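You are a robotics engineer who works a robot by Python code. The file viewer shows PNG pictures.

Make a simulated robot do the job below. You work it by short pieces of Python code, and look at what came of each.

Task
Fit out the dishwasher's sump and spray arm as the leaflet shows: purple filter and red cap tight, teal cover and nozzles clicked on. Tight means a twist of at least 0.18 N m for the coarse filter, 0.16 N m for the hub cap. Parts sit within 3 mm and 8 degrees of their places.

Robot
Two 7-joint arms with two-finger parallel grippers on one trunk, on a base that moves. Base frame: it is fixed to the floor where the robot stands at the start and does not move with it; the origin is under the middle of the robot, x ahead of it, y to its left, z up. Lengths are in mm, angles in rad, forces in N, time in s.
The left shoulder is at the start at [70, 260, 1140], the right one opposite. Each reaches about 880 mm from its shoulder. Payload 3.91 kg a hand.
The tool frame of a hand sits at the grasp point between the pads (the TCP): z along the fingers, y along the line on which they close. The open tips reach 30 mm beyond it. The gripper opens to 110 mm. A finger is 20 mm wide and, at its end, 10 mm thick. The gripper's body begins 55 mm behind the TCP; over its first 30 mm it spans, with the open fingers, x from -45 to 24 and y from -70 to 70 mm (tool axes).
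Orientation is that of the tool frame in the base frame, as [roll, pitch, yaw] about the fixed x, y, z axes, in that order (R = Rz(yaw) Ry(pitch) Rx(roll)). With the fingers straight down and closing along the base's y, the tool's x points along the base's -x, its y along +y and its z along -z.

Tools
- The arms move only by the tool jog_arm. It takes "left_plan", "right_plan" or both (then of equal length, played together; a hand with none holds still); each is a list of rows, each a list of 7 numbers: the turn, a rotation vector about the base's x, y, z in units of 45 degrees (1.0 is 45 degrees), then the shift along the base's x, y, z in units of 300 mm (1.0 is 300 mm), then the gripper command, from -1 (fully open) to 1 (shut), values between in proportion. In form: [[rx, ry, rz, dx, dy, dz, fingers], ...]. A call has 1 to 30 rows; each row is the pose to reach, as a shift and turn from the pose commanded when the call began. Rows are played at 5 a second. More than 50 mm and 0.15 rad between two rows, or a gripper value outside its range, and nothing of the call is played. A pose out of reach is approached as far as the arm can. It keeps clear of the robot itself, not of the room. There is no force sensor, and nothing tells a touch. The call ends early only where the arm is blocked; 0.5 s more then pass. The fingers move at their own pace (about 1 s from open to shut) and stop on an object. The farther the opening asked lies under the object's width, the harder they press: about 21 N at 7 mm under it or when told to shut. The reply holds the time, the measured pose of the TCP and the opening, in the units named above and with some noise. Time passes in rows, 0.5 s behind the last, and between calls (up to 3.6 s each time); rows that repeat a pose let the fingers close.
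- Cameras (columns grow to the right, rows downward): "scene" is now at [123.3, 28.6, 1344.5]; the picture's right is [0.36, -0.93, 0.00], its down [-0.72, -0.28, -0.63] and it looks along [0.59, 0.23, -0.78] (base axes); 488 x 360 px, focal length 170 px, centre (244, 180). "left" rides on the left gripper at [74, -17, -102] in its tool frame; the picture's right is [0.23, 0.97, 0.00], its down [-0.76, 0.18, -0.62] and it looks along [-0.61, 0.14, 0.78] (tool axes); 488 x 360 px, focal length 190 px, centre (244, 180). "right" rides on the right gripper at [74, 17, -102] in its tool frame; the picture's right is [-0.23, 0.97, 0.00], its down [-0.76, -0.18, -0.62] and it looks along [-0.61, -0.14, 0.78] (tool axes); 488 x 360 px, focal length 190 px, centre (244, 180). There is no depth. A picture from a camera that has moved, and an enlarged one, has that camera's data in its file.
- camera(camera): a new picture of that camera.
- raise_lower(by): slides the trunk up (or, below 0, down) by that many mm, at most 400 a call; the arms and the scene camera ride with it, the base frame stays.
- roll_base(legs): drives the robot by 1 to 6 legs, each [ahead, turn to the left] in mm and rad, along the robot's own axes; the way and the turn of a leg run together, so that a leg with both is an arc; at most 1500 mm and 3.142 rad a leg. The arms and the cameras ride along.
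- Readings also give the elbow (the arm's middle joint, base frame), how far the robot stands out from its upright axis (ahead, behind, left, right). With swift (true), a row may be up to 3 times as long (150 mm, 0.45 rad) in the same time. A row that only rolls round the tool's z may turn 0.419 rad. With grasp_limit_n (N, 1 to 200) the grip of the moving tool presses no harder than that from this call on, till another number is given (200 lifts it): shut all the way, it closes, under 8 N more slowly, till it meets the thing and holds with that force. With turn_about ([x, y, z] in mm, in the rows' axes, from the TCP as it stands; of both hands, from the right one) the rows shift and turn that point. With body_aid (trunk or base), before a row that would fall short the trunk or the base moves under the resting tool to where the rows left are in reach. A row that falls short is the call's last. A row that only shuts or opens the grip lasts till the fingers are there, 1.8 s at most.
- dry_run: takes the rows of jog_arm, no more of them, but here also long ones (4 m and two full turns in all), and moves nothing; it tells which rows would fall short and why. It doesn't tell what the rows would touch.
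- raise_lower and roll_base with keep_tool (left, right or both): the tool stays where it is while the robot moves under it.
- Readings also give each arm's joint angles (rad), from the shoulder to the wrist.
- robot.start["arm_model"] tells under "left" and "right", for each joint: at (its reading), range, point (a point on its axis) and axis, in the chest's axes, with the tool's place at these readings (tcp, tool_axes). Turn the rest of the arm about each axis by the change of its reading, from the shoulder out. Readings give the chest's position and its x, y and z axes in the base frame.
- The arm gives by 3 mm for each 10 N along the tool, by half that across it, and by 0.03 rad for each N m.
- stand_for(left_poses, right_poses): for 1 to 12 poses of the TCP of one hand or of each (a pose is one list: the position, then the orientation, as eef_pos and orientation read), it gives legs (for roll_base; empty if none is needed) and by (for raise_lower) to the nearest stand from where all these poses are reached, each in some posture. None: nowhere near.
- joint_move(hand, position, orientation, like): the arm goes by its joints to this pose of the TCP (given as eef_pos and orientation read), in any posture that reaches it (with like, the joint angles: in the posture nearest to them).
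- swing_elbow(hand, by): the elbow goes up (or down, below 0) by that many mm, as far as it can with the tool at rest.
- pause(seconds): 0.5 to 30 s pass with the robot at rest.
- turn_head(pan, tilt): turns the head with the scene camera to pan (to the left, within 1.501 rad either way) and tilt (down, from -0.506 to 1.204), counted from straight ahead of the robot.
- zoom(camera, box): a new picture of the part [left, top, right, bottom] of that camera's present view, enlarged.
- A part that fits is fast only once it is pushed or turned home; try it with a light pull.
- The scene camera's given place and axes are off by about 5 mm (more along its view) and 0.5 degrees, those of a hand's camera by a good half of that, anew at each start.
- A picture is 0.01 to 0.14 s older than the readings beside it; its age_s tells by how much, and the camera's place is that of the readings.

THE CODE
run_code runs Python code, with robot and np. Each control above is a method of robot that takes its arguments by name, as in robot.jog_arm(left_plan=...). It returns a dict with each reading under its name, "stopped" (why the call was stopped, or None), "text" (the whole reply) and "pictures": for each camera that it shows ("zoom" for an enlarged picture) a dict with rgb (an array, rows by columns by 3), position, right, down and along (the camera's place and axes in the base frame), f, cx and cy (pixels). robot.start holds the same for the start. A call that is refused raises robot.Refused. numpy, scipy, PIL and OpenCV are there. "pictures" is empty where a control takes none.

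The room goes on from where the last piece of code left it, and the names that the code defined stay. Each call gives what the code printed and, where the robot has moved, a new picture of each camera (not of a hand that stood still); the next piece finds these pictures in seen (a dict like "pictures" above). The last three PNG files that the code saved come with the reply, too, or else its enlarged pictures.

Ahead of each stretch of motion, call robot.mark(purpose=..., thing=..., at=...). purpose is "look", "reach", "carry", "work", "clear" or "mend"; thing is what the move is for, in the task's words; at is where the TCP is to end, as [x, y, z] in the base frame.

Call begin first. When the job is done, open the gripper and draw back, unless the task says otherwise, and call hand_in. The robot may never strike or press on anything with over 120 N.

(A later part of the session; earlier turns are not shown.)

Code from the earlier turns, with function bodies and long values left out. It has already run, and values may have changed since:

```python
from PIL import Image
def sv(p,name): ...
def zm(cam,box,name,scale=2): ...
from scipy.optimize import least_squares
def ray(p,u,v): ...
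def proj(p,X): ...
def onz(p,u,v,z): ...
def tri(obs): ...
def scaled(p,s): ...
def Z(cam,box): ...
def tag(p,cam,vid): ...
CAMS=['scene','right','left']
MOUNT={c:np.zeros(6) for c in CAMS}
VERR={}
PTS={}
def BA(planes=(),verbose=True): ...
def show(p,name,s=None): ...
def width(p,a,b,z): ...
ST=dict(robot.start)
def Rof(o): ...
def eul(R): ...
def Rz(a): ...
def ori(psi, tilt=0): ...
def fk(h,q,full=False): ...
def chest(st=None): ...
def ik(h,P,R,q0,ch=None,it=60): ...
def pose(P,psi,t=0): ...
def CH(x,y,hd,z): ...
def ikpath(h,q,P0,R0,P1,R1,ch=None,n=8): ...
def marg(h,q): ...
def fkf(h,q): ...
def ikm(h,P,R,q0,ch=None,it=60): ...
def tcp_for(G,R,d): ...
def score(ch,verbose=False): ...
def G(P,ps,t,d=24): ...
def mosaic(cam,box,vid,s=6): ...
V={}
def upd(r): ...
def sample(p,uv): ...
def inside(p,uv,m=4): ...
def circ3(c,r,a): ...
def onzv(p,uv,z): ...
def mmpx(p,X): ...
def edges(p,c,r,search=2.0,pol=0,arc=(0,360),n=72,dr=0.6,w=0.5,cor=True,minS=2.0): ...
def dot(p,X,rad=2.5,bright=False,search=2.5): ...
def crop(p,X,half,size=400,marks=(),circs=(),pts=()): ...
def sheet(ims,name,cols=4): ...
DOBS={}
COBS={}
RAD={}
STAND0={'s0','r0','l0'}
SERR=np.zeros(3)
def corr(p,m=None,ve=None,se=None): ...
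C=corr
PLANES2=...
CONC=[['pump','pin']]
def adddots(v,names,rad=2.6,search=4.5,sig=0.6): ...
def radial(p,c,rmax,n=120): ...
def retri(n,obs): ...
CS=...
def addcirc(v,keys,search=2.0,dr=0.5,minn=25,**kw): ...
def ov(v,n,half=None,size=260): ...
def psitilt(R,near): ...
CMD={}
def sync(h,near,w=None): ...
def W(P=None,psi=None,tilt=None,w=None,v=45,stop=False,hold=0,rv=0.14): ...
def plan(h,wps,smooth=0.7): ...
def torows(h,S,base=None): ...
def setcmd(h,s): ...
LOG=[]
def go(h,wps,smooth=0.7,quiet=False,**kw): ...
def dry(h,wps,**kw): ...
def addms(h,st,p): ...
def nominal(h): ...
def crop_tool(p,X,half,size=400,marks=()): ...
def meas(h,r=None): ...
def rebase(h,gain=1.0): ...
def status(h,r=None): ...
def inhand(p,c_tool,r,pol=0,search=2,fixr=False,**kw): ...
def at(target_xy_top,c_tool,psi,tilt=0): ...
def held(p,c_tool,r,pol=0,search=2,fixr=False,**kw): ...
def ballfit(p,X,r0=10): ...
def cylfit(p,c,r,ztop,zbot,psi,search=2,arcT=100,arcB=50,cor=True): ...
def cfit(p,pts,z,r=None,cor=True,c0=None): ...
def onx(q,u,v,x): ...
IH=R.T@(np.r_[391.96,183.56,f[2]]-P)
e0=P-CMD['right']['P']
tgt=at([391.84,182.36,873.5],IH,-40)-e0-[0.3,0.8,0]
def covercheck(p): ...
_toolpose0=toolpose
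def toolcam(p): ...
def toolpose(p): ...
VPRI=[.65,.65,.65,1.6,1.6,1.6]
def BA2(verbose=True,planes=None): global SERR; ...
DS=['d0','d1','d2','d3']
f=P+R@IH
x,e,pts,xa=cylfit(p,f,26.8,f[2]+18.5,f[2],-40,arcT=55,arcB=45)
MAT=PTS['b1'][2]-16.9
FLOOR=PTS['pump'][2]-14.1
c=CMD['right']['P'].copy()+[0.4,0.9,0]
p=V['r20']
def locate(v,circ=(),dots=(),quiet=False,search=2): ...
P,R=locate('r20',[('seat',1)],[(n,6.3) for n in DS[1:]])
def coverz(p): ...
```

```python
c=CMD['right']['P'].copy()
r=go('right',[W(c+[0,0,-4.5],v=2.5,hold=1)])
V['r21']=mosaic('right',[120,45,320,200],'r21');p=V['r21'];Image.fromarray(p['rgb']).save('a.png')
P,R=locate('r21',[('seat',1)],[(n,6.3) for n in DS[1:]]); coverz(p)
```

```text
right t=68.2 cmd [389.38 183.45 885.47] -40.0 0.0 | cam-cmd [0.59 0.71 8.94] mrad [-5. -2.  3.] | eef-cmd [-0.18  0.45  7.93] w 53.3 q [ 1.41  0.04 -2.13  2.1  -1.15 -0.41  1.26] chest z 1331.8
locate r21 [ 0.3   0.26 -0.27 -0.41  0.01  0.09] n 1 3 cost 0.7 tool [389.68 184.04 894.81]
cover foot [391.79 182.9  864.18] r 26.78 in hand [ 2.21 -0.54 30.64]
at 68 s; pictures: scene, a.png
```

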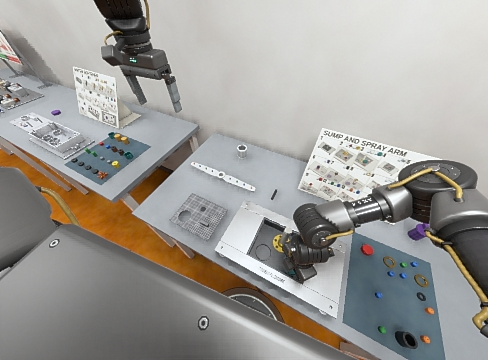

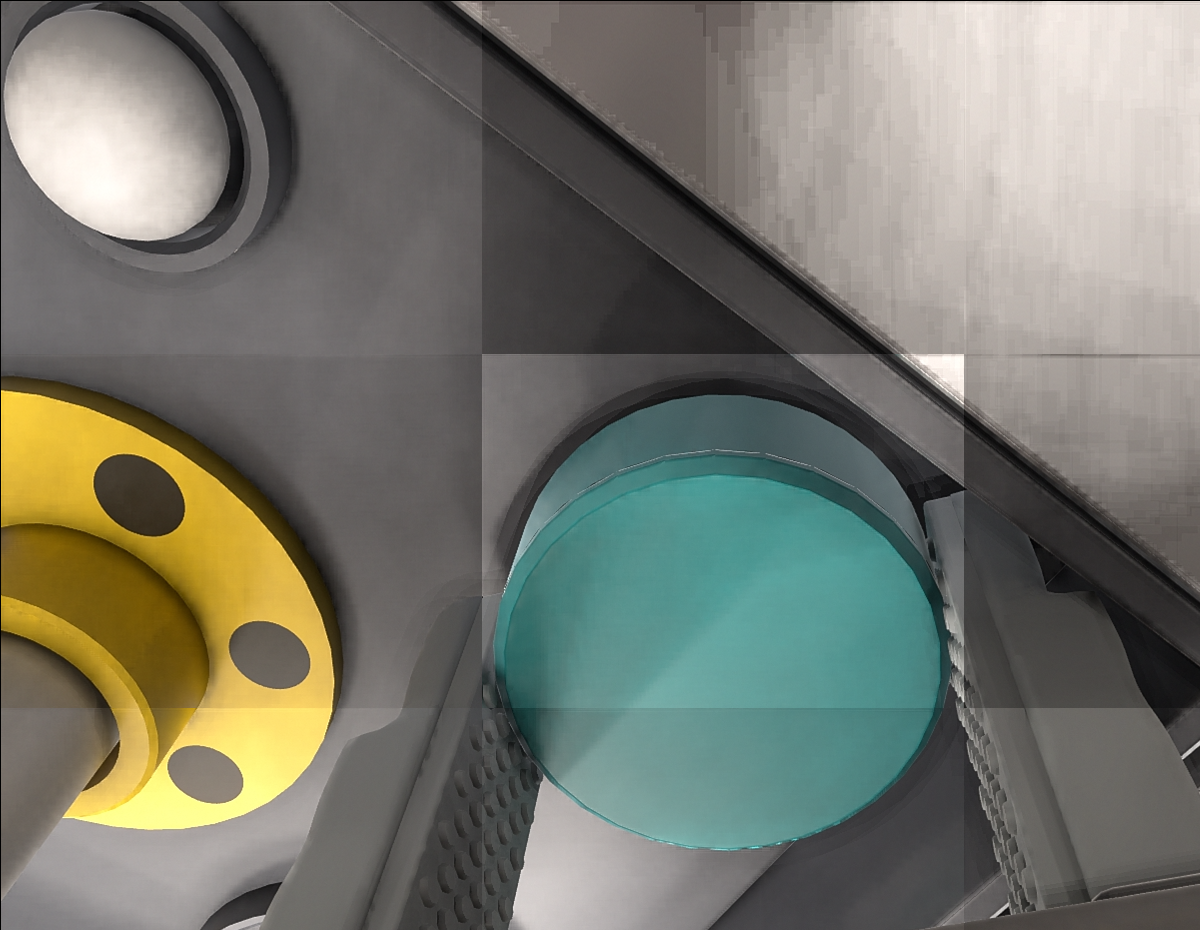

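```python
c=CMD['right']['P'].copy()
robot.mark(purpose='work',thing='teal cover: light pull to test the click',at=[389.4,183.5,900])
r=go('right',[W([c[0],c[1],893.5],v=5)],quiet=True)
r=go('right',[W(hold=1),W([c[0],c[1],900],v=2.5)],grasp_limit_n=4)
V['r22']=mosaic('right',[120,45,320,200],'r22');p=V['r22'];Image.fromarray(p['rgb']).save('a.png')
P,R=locate('r22',[('seat',1)],[(n,6.3) for n in DS[1:]])
IH0=IH.copy(); IH=np.array([2.1,-.5,34.5]); coverz(p)
```

```text
right t=70.9 cmd [389.38 183.45 900.  ] -40.0 0.0 | cam-cmd [ 1.23  0.26 -1.15] mrad [-1. -3.  2.] | eef-cmd [ 0.82  1.25 -0.1 ] w 53.4 q [ 1.42  0.04 -2.13  2.12 -1.16 -0.41  1.28] chest z 1331.8
locate r22 [-0.37  1.21 -0.06 -1.14 -0.3  -0.65] n 1 3 cost 2.5 tool [390.32 184.78 899.74]
cover foot [392.66 183.44 869.72] r 26.64 in hand [ 2.6  -0.42 30.02]
at 71 s; pictures: scene, right, a.png
```

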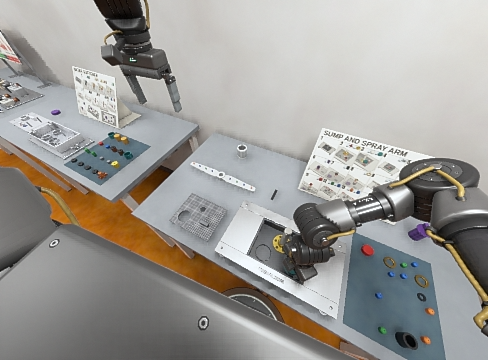

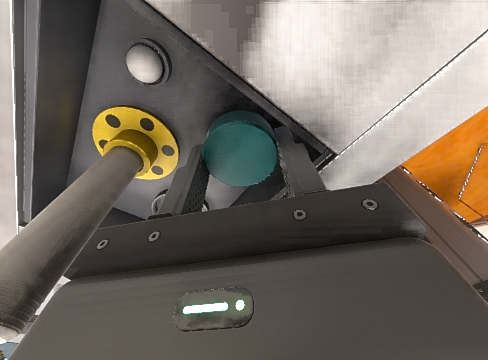

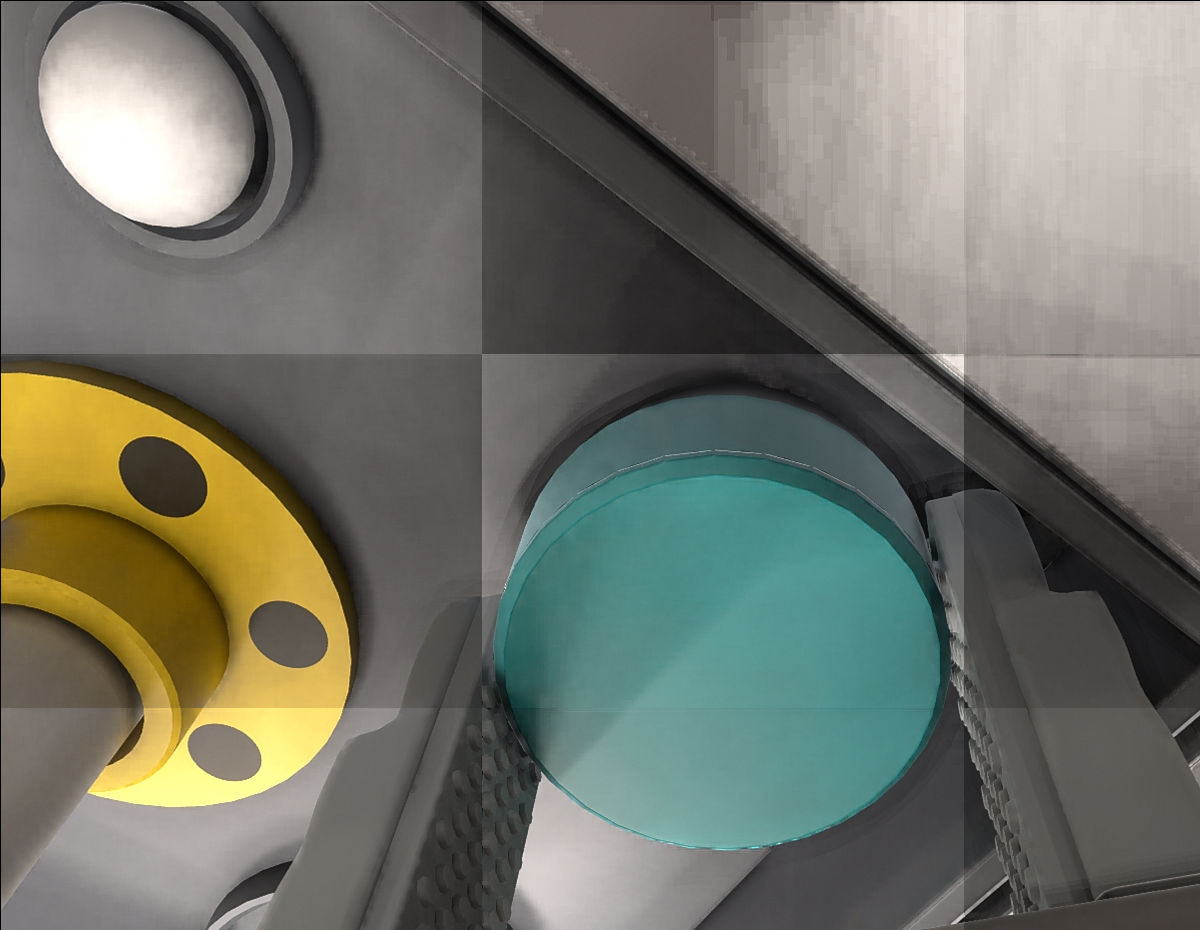

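```python
print(seen['right']['rgb'].shape)
Pp=PTS['pump']
for v in ('r9','r6'):
    print(v,toolpose(V[v])[0])
import glob,os
print(sorted(glob.glob('/workdir/runs/start0/*'))[-12:])
```

```text
(360, 488, 3)
r9 [ 457.27  231.64 1031.26]
r6 [390.89 183.37 899.44]
['/workdir/runs/start0/a.png', '/workdir/runs/start0/b.png', '/workdir/runs/start0/c.png', '/workdir/runs/start0/now.json', '/workdir/runs/start0/pics', '/workdir/runs/start0/printed.txt']
at 71 s; pictures: none, as the robot has not moved
```

```python
fs=sorted(glob.glob('/workdir/runs/start0/pics/*')); print(len(fs)); rf=[f for f in fs if 'right' in os.path.basename(f)]; print(rf)
im=Image.open(rf[-1]); print(im.info)
```

```text
894
['/workdir/runs/start0/pics/000_right.json', '/workdir/runs/start0/pics/000_right.png', '/workdir/runs/start0/pics/001_right.json', '/workdir/runs/start0/pics/001_right.png', '/workdir/runs/start0/pics/032_right.json', '/workdir/runs/start0/pics/032_right.png', '/workdir/runs/start0/pics/033_right.json', '/workdir/runs/start0/pics/033_right.png', '/workdir/runs/start0/pics/034_right.json', '/workdir/runs/start0/pics/034_right.png', '/workdir/runs/start0/pics/035_right.json', '/workdir/runs/start0/pics/035_right.png', '/workdir/runs/start0/pics/036_right.json', '/workdir/runs/start0/pics/036_right.png', '/workdir/runs/start0/pics/041_right.json', '/workdir/runs/start0/pics/041_right.png', '/workdir/runs/start0/pics/104_right.json', '/workdir/runs/start0/pics/104_right.png', '/workdir/runs/start0/pics/154_right.json', '/workdir/runs/start0/pics/154_right.png', '/workdir/runs/start0/pics/156_right.json', '/workdir/runs/start0/pics/156_right.png', '/workdir/runs/start0/pics/158_right.json', '/workdir/runs/start0/pics/158_right.png', '/workdir/runs/start0/pics/184_right.json', '/workdir/runs/start0/pics/184_right.png',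 '/workdir/runs/start0/pics/194_right.json', '/workdir/runs/start0/pics/194_right.png', '/workdir/runs/start0/pics/195_right.json', '/workdir/runs/start0/pics/195_right.png', '/workdir/runs/start0/pics/196_right.json', '/workdir/runs/start0/pics/196_right.png', '/workdir/runs/start0/pics/197_right.json', '/workdir/runs/start0/pics/197_right.png', '/workdir/runs/start0/pics/200_right.json', '/workdir/runs/start0/pics/200_right.png', '/workdir/runs/start0/pics/221_right.json', '/workdir/runs/start0/pics/221_right.png', '/workdir/runs/start0/pics/223_right.json', '/workdir/runs/start0/pics/223_right.png', '/workdir/runs/start0/pics/224_right.json', '/workdir/runs/start0/pics/224_right.png', '/workdir/runs/start0/pics/232_right.json', '/workdir/runs/start0/pics/232_right.png', '/workdir/runs/start0/pics/237_right.json', '/workdir/runs/start0/pics/237_right.png', '/workdir/runs/start0/pics/241_right.json', '/workdir/runs/start0/pics/241_right.png', '/workdir/runs/start0/pics/244_right.json', '/workdir/runs/start0/pics/244_right.png', '/workdir/runs/start0/pics/266_right.json', '/workdir/runs/start0/pics/266_right.png', '/workdir/runs/start0/pics/268_right.json', '/workdir/runs/start0/pics/268_right.png', '/workdir/runs/start0/pics/275_right.json', '/workdir/runs/start0/pics/275_right.png', '/workdir/runs/start0/pics/278_right.json', '/workdir/runs/start0/pics/278_right.png', '/workdir/runs/start0/pics/295_right.json', '/workdir/runs/start0/pics/295_right.png', '/workdir/runs/start0/pics/298_right.json', '/workdir/runs/start0/pics/298_right.png', '/workdir/runs/start0/pics/309_right.json', '/workdir/runs/start0/pics/309_right.png', '/workdir/runs/start0/pics/311_right.json', '/workdir/runs/start0/pics/311_right.png', '/workdir/runs/start0/pics/316_right.json', '/workdir/runs/start0/pics/316_right.png',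 '/workdir/runs/start0/pics/320_right.json', '/workdir/runs/start0/pics/320_right.png', '/workdir/runs/start0/pics/328_right.json', '/workdir/runs/start0/pics/328_right.png', '/workdir/runs/start0/pics/330_right.json', '/workdir/runs/start0/pics/330_right.png', '/workdir/runs/start0/pics/337_right.json', '/workdir/runs/start0/pics/337_right.png', '/workdir/runs/start0/pics/344_right.json', '/workdir/runs/start0/pics/344_right.png', '/workdir/runs/start0/pics/346_right.json', '/workdir/runs/start0/pics/346_right.png', '/workdir/runs/start0/pics/351_right.json', '/workdir/runs/start0/pics/351_right.png', '/workdir/runs/start0/pics/355_right.json', '/workdir/runs/start0/pics/355_right.png', '/workdir/runs/start0/pics/363_right.json', '/workdir/runs/start0/pics/363_right.png', '/workdir/runs/start0/pics/365_right.json', '/workdir/runs/start0/pics/365_right.png', '/workdir/runs/start0/pics/372_right.json', '/workdir/runs/start0/pics/372_right.png', '/workdir/runs/start0/pics/382_right.json', '/workdir/runs/start0/pics/382_right.png', '/workdir/runs/start0/pics/384_right.json', '/workdir/runs/start0/pics/384_right.png', '/workdir/runs/start0/pics/394_right.json', '/workdir/runs/start0/pics/394_right.png', '/workdir/runs/start0/pics/398_right.json', '/workdir/runs/start0/pics/398_right.png', '/workdir/runs/start0/pics/408_right.json', '/workdir/runs/start0/pics/408_right.png', '/workdir/runs/start0/pics/410_right.json', '/workdir/runs/start0/pics/410_right.png', '/workdir/runs/start0/pics/420_right.json', '/workdir/runs/start0/pics/420_right.png', '/workdir/runs/start0/pics/423_right.json', '/workdir/runs/start0/pics/423_right.png', '/workdir/runs/start0/pics/433_right.json', '/workdir/runs/start0/pics/433_right.png']
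{}
at 71 s; pictures: none, as the robot has not moved
```

```python
import json
def loadpic(n,cam):
    d=json.load(open(f'/workdir/runs/start0/pics/{n}.json')); p={k:(np.array(v,float) if isinstance(v,list) else v) for k,v in d.items()}
    p['rgb']=np.array(Image.open(f'/workdir/runs/start0/pics/{n}.png').convert('RGB')); p['cam']=cam; return p
ims=[]
for n,vid in (('337_right','r14'),('346_right','r15')):
    q=loadpic(n,'right'); q['vid']=vid; print({k:v for k,v in q.items() if k!='rgb'})
    ims.append(crop(q,[Pp[0],Pp[1],870],30,700,circs=[([Pp[0],Pp[1],FLOOR+24],3.5),(Pp,20.9)]))
sheet(ims,'a.png',2)
```

```text
{'position': array([ 470.2,  100.9, 1038. ]), 'right': array([-1.  ,  0.01, -0.  ]), 'down': array([0.01, 0.78, 0.63]), 'along': array([ 0.01,  0.63, -0.78]), 'f': 190.2, 'cx': 244.0, 'cy': 180.0, 'age_s': 0.028, 'cam': 'right', 'vid': 'r14'}
{'position': array([469.7, 102.1, 996.6]), 'right': array([-1.  ,  0.02, -0.01]), 'down': array([0.01, 0.78, 0.62]), 'along': array([ 0.02,  0.62, -0.78]), 'f': 190.2, 'cx': 244.0, 'cy': 180.0, 'age_s': 0.048, 'cam': 'right', 'vid': 'r15'}
at 71 s; pictures: a.png
```

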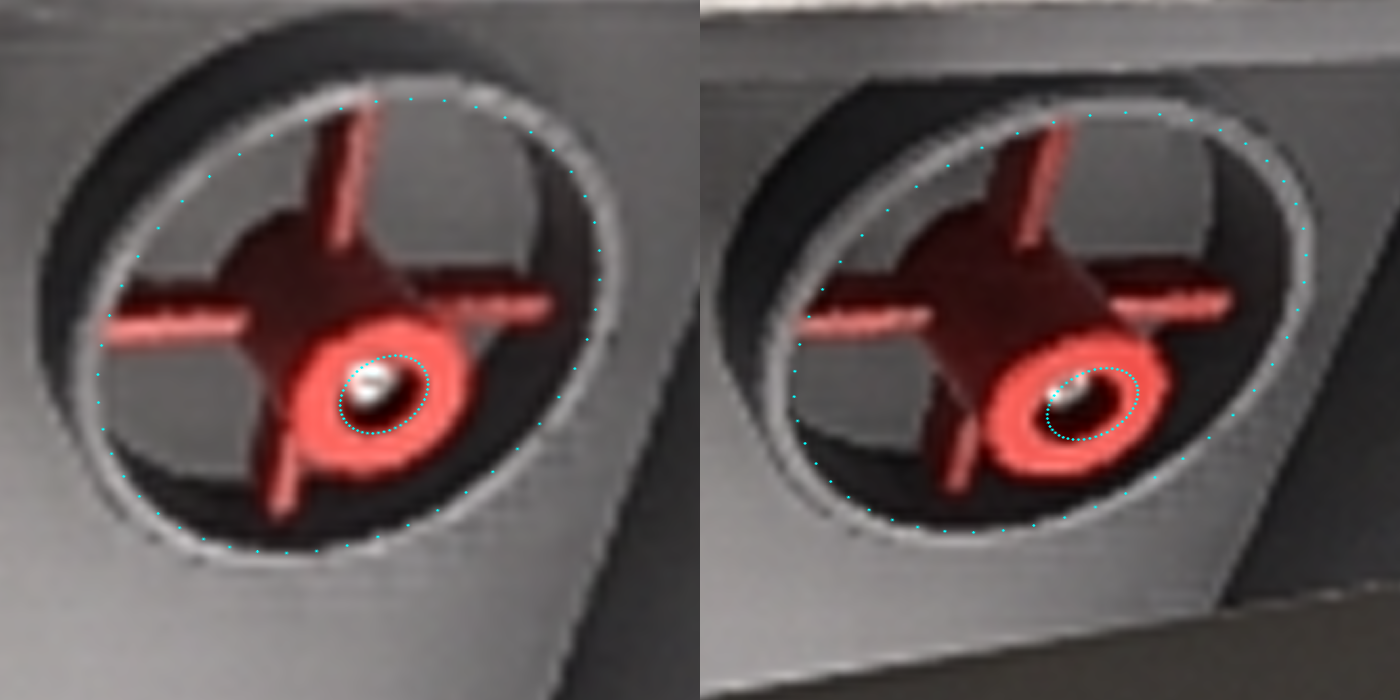

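```python
IH=np.array([2.1,-.5,30.7])
robot.mark(purpose='mend',thing='teal cover: lift clear and press home again',at=[389,183.2,890])
c=CMD['right']['P'].copy()+[-0.4,-0.4,0]
r=go('right',[W([c[0],c[1],914],v=7,stop=True),W([c[0],c[1],902],v=6),W([c[0],c[1],893.3],v=2.5,hold=1)],grasp_limit_n=200)
def covercheck(v):
    V[v]=mosaic('right',[120,45,320,200],v);p=V[v]
    locate(v,[('seat',1)],[(n,6.3) for n in DS[1:]]); return coverz(p)
covercheck('r23'); Image.fromarray(V['r23']['rgb']).save('a.png')
```

```text
right t=73.7 cmd [388.98 183.05 893.3 ] -40.0 0.0 | cam-cmd [0.86 0.2  0.61] mrad [-4. -3.  3.] | eef-cmd [0.42 1.75 0.3 ] w 52.6 q [ 1.41  0.04 -2.14  2.1  -1.14 -0.42  1.27] chest z 1333.9
locate r23 [-0.34  1.08 -0.36 -1.08 -0.51 -0.49] n 1 3 cost 2.4 tool [389.72 184.08 894.94]
cover foot [391.74 182.99 864.15] r 26.82 in hand [ 2.14 -0.46 30.79]
at 74 s; pictures: scene, right, a.png
```

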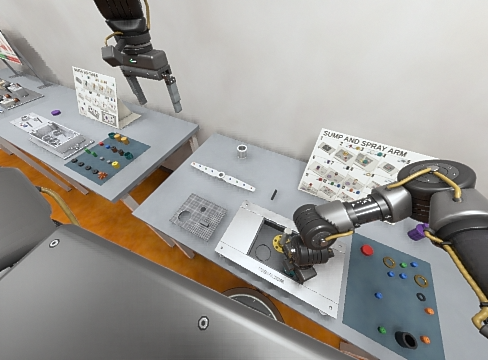

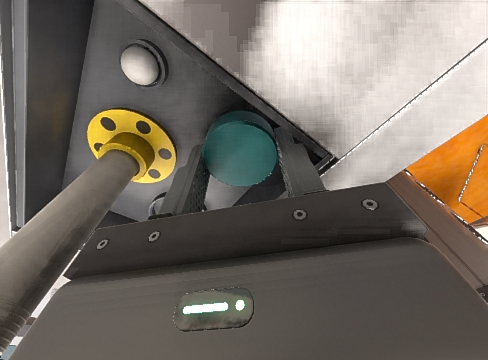

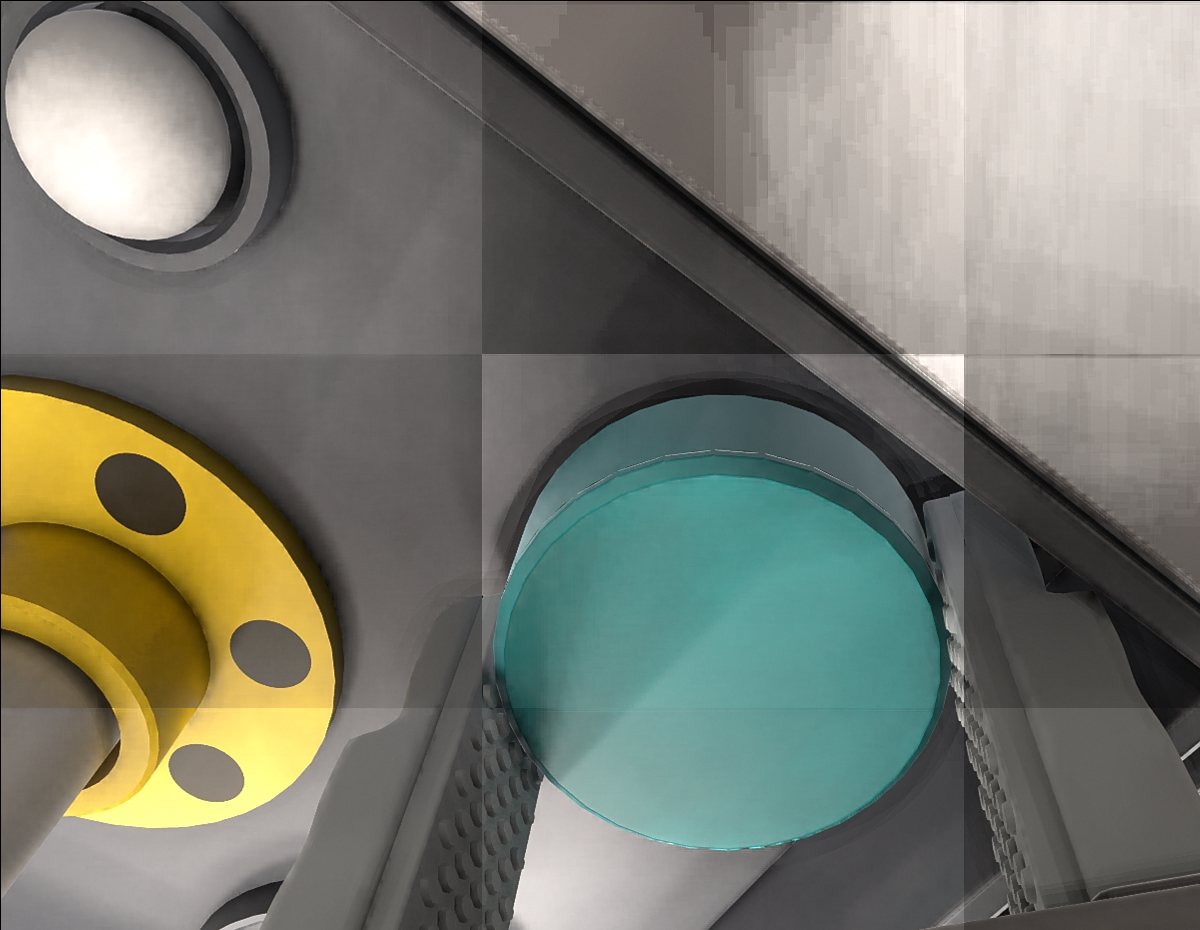

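```python
c=CMD['right']['P'].copy()
robot.mark(purpose='work',thing='teal cover: press home',at=[389,183.1,893])
r=go('right',[W([c[0],c[1],886],v=3,hold=3),W([c[0],c[1],893.3],v=4)])
r=go('right',[W(hold=6)],grasp_limit_n=1.5)
covercheck('r24'); Image.fromarray(V['r24']['rgb']).save('a.png')
```

```text
right t=76.4 cmd [388.98 183.05 893.3 ] -40.0 0.0 | cam-cmd [0.93 0.29 0.54] mrad [-5. -2.  3.] | eef-cmd [0.42 1.75 0.2 ] w 52.6 q [ 1.41  0.04 -2.14  2.1  -1.15 -0.42  1.27] chest z 1333.6
right t=77.8 cmd [388.98 183.05 893.3 ] -40.0 0.0 | cam-cmd [0.87 0.99 1.12] mrad [-4.  1.  3.] | eef-cmd [0.62 1.95 0.2 ] w 53.2 q [ 1.41  0.04 -2.14  2.1  -1.14 -0.42  1.26] chest z 1333.8
locate r24 [-0.09  0.43 -0.34 -0.48 -0.25 -0.19] n 1 3 cost 0.7 tool [389.84 184.26 894.99]
cover foot [391.7  182.97 864.36] r 26.82 in hand [ 2.22 -0.3  30.64]
at 78 s; pictures: scene, a.png
```

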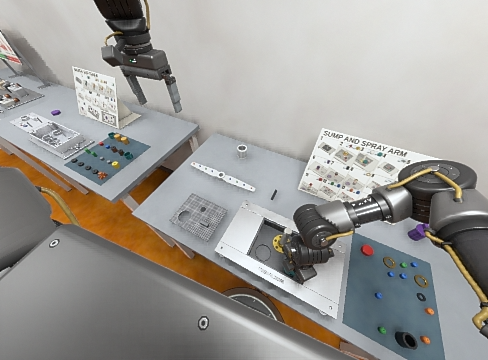

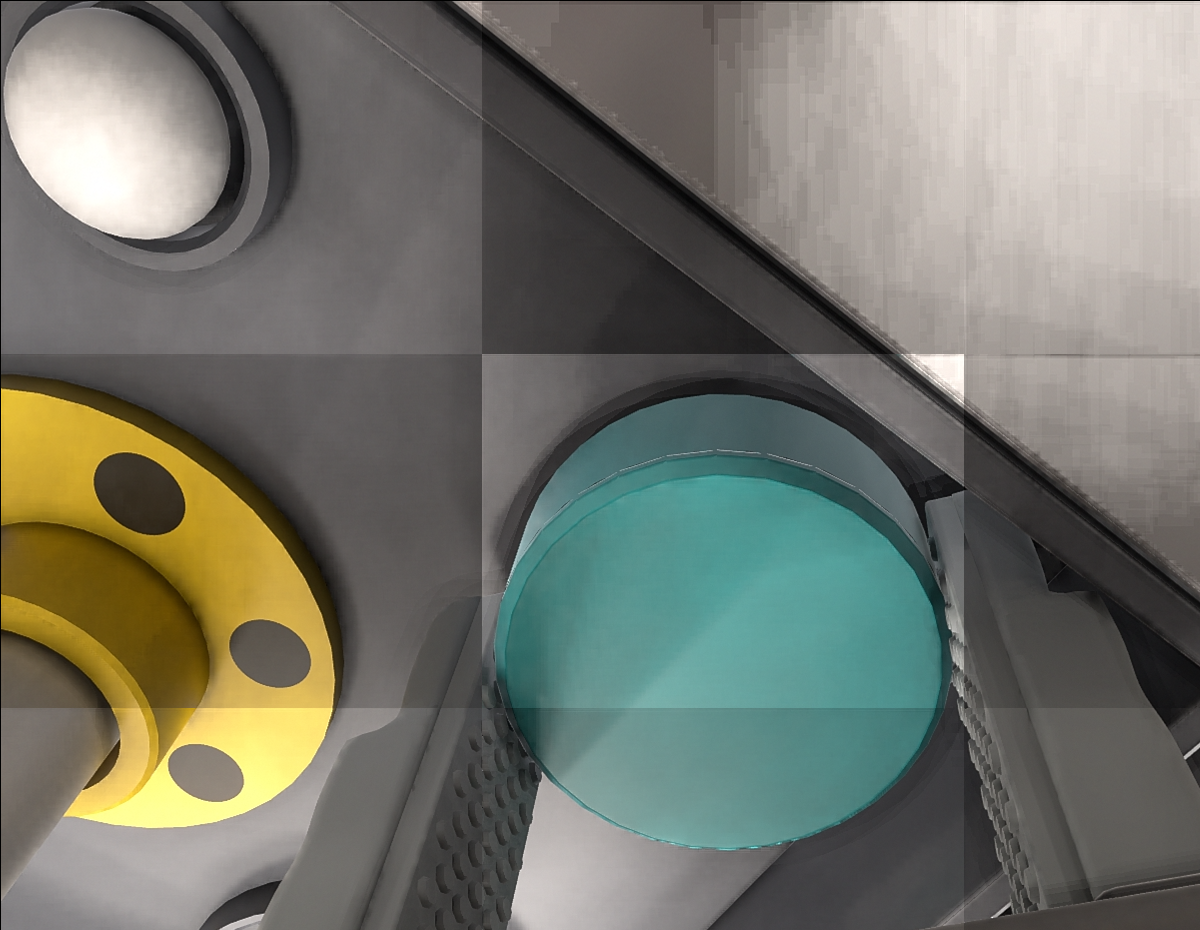

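```python
robot.mark(purpose='work',thing='teal cover: light pull to test the click',at=[389,183.1,899])
r=go('right',[W([c[0],c[1],899],v=2)])
covercheck('r25'); Image.fromarray(V['r25']['rgb']).save('a.png')
```

```text
right t=79.4 cmd [388.98 183.05 899.  ] -40.0 0.0 | cam-cmd [2.31 0.81 0.24] mrad [-2.  1.  2.] | eef-cmd [1.32 0.95 0.1 ] w 53.4 q [ 1.42  0.04 -2.13  2.11 -1.15 -0.41  1.27] chest z 1333.0
locate r25 [ 0.2   1.19 -0.02 -1.24  0.19 -0.49] n 1 3 cost 2.4 tool [390.48 184.57 900.08]
cover foot [392.44 183.46 869.4 ] r 26.82 in hand [ 2.24 -0.46 30.68]
at 79 s; pictures: scene, right, a.png
```

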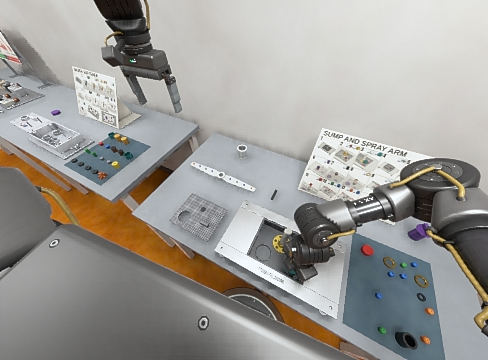

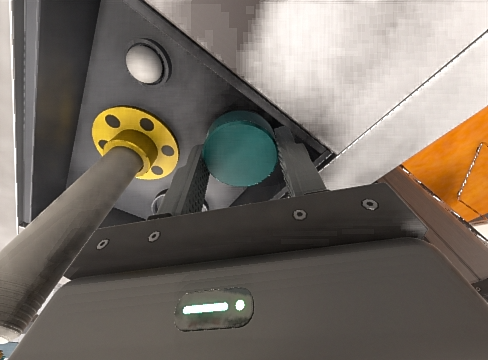

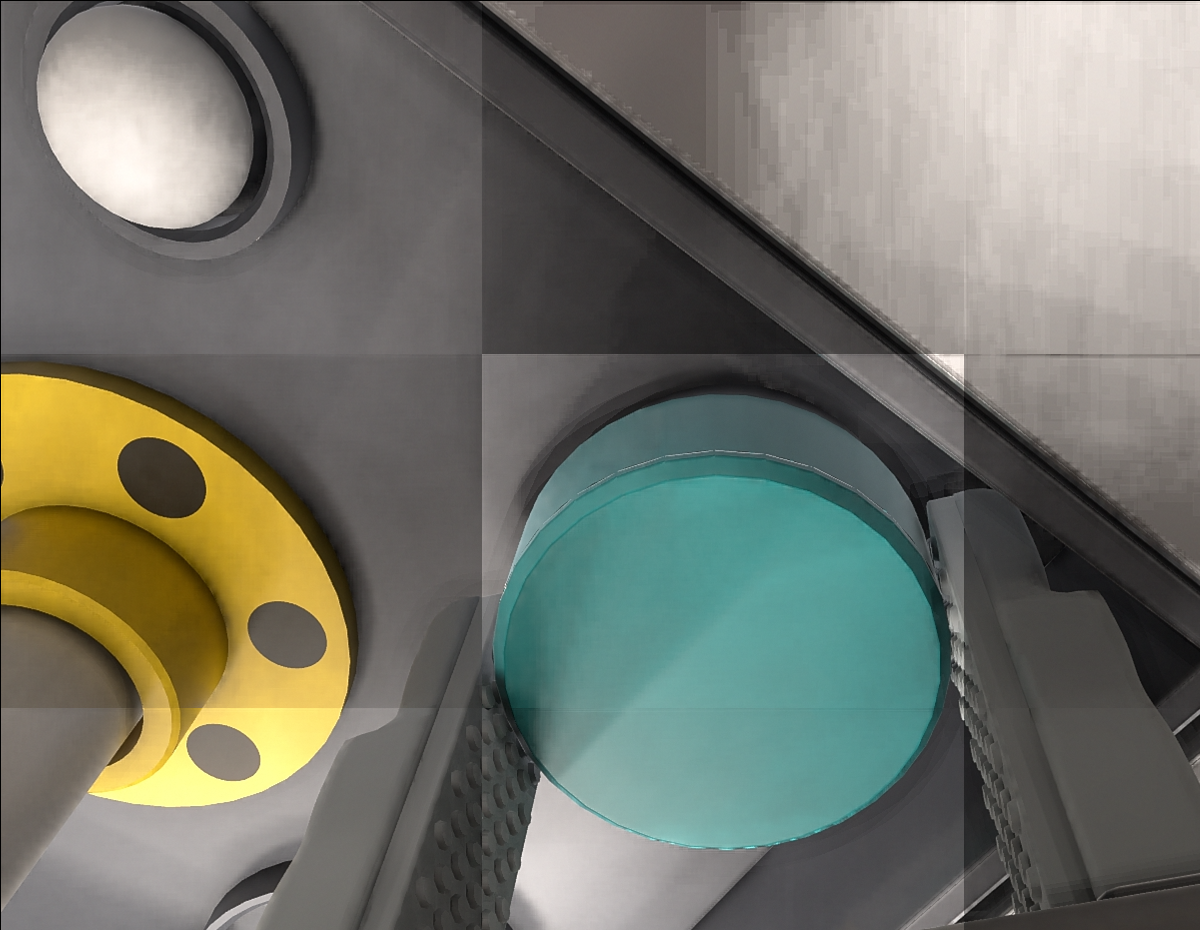

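```python
robot.mark(purpose='mend',thing='teal cover: lift clear, set on again and press its top',at=[390.6,181.7,914])
r=go('right',[W([c[0],c[1],911],v=7,stop=True),W([c[0],c[1],902],v=6),W([c[0],c[1],893.3],v=3,stop=True),W(w=57.5)],grasp_limit_n=200,quiet=True)
ct=c+[1.7,-1.2,0]
r=go('right',[W([c[0],c[1],919],v=10,stop=True),W([ct[0],ct[1],919],w=20,stop=True),W([ct[0],ct[1],906],v=3.5,hold=1)])
def lookS(v):
    V[v]=mosaic('right',[120,45,320,200],v)
    return locate(v,[('seat',1)],[(n,6.3) for n in DS])
P,R=lookS('r26'); print('tips z',P[2]-30,'load N',(P[2]-CMD['right']['P'][2]-1.5)/.3); Image.fromarray(V['r26']['rgb']).save('a.png')
```

```text
right t=85.0 cmd [390.68 181.85 906.  ] -40.0 0.0 | cam-cmd [ 0.82 -0.17  8.43] mrad [-4. -7.  3.] | eef-cmd [ 0.02 -0.35  9.1 ] w 19.5 q [ 1.46  0.04 -2.11  2.15 -1.16 -0.38  1.32] chest z 1330.4
locate r26 [ 0.12  1.26 -0.16 -1.36  0.41 -1.01] n 1 3 cost 3.4 tool [390.74 182.41 915.43]
tips z 885.431787242001 load N 26.439290806669838
at 85 s; pictures: scene, right, a.png
```

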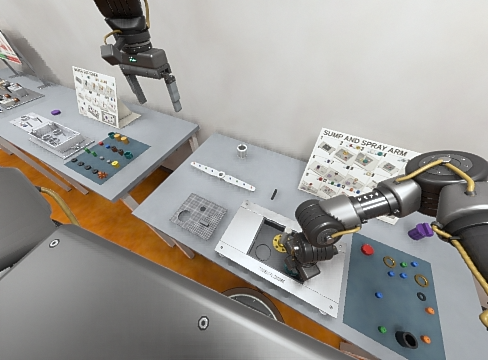

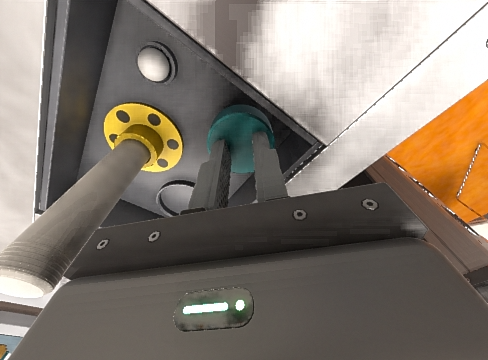

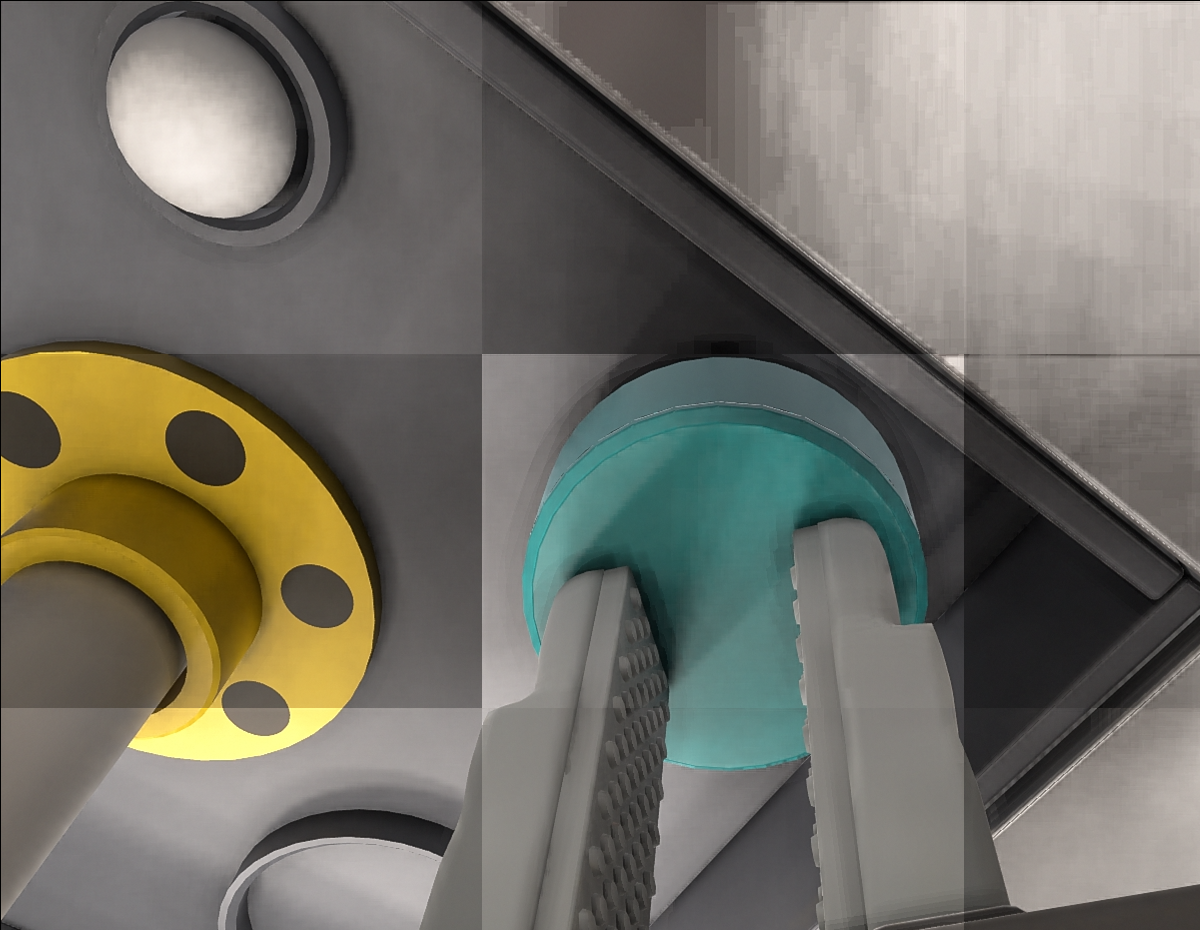

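```python
robot.mark(purpose='work',thing='teal cover: press home with the fingertips',at=[390.7,181.9,913])
r=go('right',[W([ct[0],ct[1],899.5],v=2.5,hold=2)])
P,R=lookS('r27'); print('tips z',P[2]-30,'load N',(P[2]-CMD['right']['P'][2]-1.5)/.3); Image.fromarray(V['r27']['rgb']).save('a.png')
def coverfoot(p,z0=864):
    pts=edges(p,[Pp[0],Pp[1],z0],26.82,search=2,arc=(-40-55,-40+55),n=40,dr=.1)
    s=least_squares(lambda z:np.linalg.norm(onzv(corr(p),pts,z[0])[:,:2]-Pp[:2],axis=1)-26.82,[z0],loss='cauchy',f_scale=.2); return round(s.x[0],2)
print([coverfoot(V[v]) for v in('r20','r21','r23','r24','r26','r27')])
```

```text
time: 86.5
left_eef_pos: [486.6, 694.0, 1316.8]
left_orientation: [3.14, 0.002, -3.018]
left_gripper_width: 109.9
left_joint angles: [-0.403, 2.553, 0.377, 1.777, -1.08, 0.794, 2.388]
left_elbow: [234.2, 703.9, 1613.4]
right_eef_pos: [390.7, 181.5, 915.0]
right_orientation: [-3.137, -0.005, -0.696]
right_gripper_width: 19.5
right_joint angles: [1.464, 0.04, -2.112, 2.154, -1.162, -0.384, 1.312]
right_elbow: [542.5, 31.9, 1268.9]
right joints allow a turn about the tool's z of: [1.745, -4.363]
trunk travel left (down, up): [-840.0, 100.0]
robot x, y, heading: [66.5, 223.0, 0.125]
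stands out: [527.0, 284.0, 541.0, 331.0]
chest position: [68.2, 220.2, 1330.4]
chest axes: [[0.9923, 0.1239, 0.0021], [-0.1239, 0.9923, 0.0001], [-0.0021, -0.0003, 1.0]]
head pan, tilt: [0.37, 0.888]
right t=86.5 cmd [390.68 181.85 899.5 ] -40.0 0.0 | cam-cmd [ 0.8  -0.14 14.87] mrad [-3. -8.  3.] | eef-cmd [ 0.02 -0.35 15.5 ] w 19.5 q [ 1.46  0.04 -2.11  2.15 -1.16 -0.38  1.31] chest z 1330.4
Traceback (most recent call last):
  File "code64", line 3, in <module>
    r=go('right',[W([ct[0],ct[1],899.5],v=2.5,hold=2)])
  File "code22", line 60, in go
    print(r['text']); status(h); raise RuntimeError('fell short')
                                 ^^^^^^^^^^^^^^^^^^^^^^^^^^^^^^^^
RuntimeError: fell short
at 87 s; pictures: scene
```

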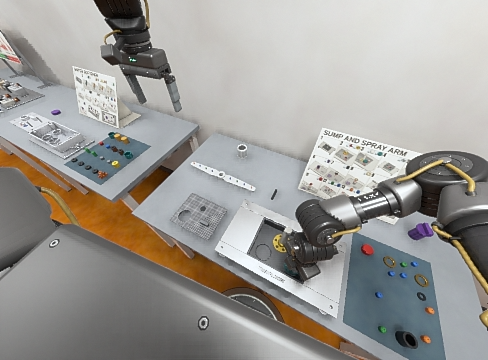

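```python
def go(h,wps,smooth=0.7,quiet=False,tol=12,**kw):
    S=plan(h,wps,smooth); nc=int(np.ceil(len(S)/30)); 
    for part in np.array_split(np.arange(len(S)),nc):
        Sp=[S[i] for i in part]
        r=upd(robot.jog_arm(**{h+'_plan':torows(h,Sp)},**kw)); setcmd(h,Sp[-1])
        LOG.append((h,Sp[-1].copy(),{k:v for k,v in ST.items() if k not in('pictures','arm_model')}))
        if r.get('stopped') or np.linalg.norm(np.array(ST[h+'_eef_pos'])-CMD[h]['P'])>tol:
            print(r['text']); status(h); raise RuntimeError('fell short')
    if not quiet: status(h)
    return r
P,R=lookS('r27'); print('tips z',P[2]-30,'load N',(P[2]-CMD['right']['P'][2]-1.5)/.3); Image.fromarray(V['r27']['rgb']).save('a.png')
def coverfoot(p,z0=864):
    pts=edges(p,[Pp[0],Pp[1],z0],26.82,search=2,arc=(-40-55,-40+55),n=40,dr=.1)
    s=least_squares(lambda z:np.linalg.norm(onzv(corr(p),pts,z[0])[:,:2]-Pp[:2],axis=1)-26.82,[z0],loss='cauchy',f_scale=.2); return round(float(s.x[0]),2)
print([coverfoot(V[v]) for v in('r20','r21','r23','r24','r26','r27')])
```

```text
locate r27 [ 0.06  1.15  0.1  -1.24  0.23 -0.64] n 1 3 cost 2.2 tool [390.75 182.53 915.1 ]
tips z 885.0983573429057 load N 46.99452447635243
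[863.93, 863.36, 863.52, 863.73, 863.34, 863.3]
at 87 s; pictures: a.png
```

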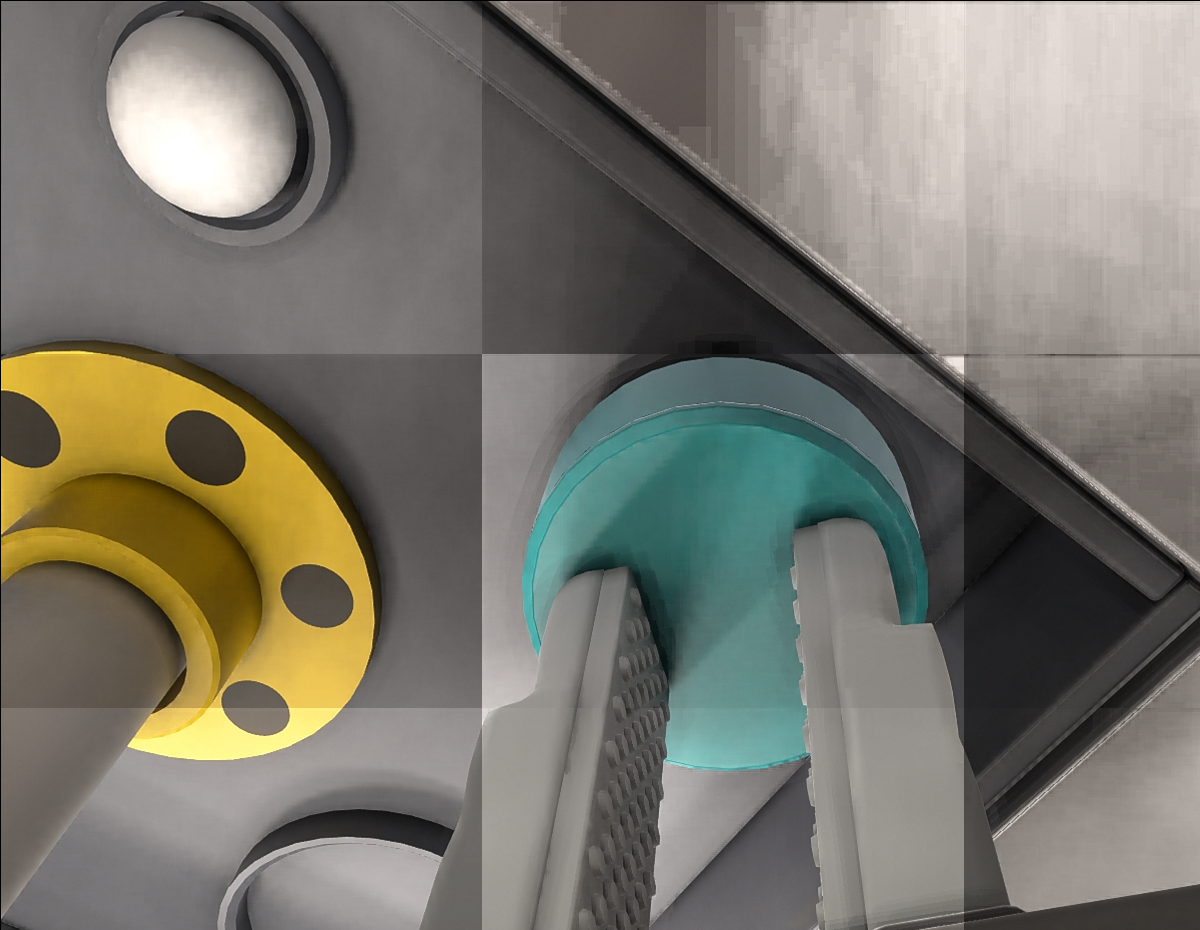

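```python
robot.mark(purpose='work',thing='teal cover: light pull to test the click',at=[390.9,182.4,908])
cg=np.array([391.0,182.6])
r=go('right',[W([ct[0],ct[1],918],v=6,stop=True),W([cg[0],cg[1],918],w=59,stop=True),W([cg[0],cg[1],903],v=7,stop=True)],quiet=True)
r=go('right',[W(w=0,hold=3)],grasp_limit_n=1.0)
P,R=lookS('r28'); print(coverfoot(V['r28'])); Image.fromarray(V['r28']['rgb']).save('a.png')
```

```text
right t=91.0 cmd [391.  182.6 903. ] -40.0 0.0 | cam-cmd [-0.36  0.8   1.57] mrad [-3. -1.  4.] | eef-cmd [-0.3  0.9  0.7] w 53.4 q [ 1.44  0.04 -2.12  2.13 -1.16 -0.4   1.29] chest z 1330.0
locate r28 [-0.57  0.11  0.1  -0.03 -0.49 -0.1 ] n 1 3 cost 0.7 tool [391.05 183.91 904.56]
863.4
at 91 s; pictures: scene, right, a.png
```

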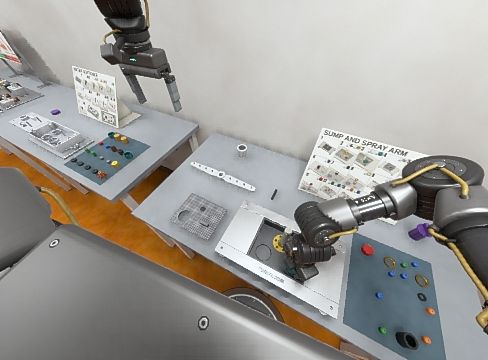

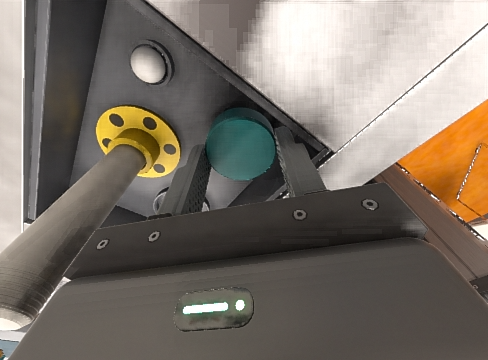

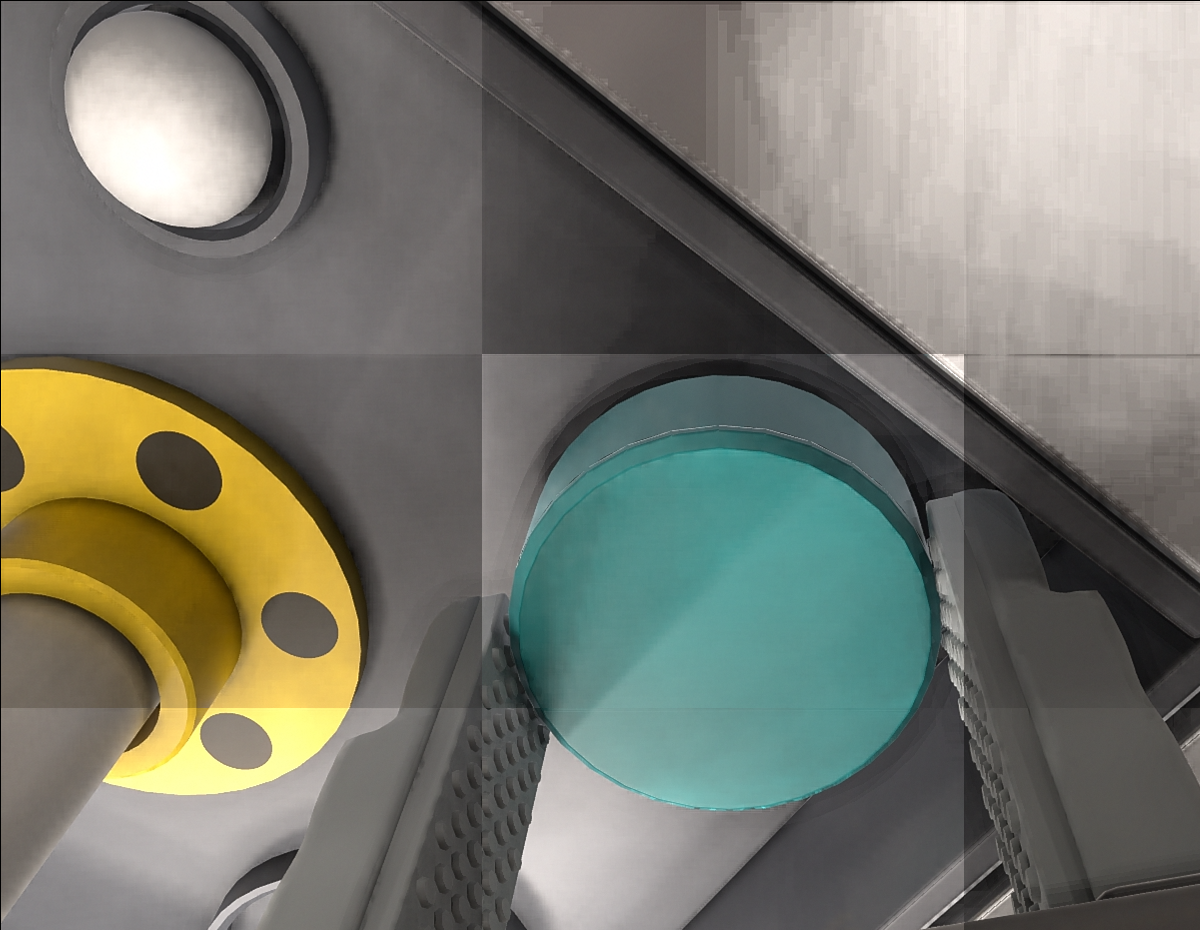

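```python
r=go('right',[W([cg[0],cg[1],908.5],v=2)])
P,R=lookS('r29'); print(coverfoot(V['r29']),coverfoot(V['r29'],868)); Image.fromarray(V['r29']['rgb']).save('a.png')
```

```text
right t=92.4 cmd [391.  182.6 908.5] -40.0 0.0 | cam-cmd [-0.78  1.36  1.14] mrad [-2. -2.  3.] | eef-cmd [-0.4  1.2  0.1] w 53.8 q [ 1.45  0.04 -2.11  2.14 -1.16 -0.39  1.31] chest z 1330.0
locate r29 [-0.21 -0.09 -0.15  0.14 -0.13 -0.13] n 1 3 cost 0.2 tool [390.5  183.94 909.7 ]
869.56 869.56
at 92 s; pictures: scene, right, a.png
```

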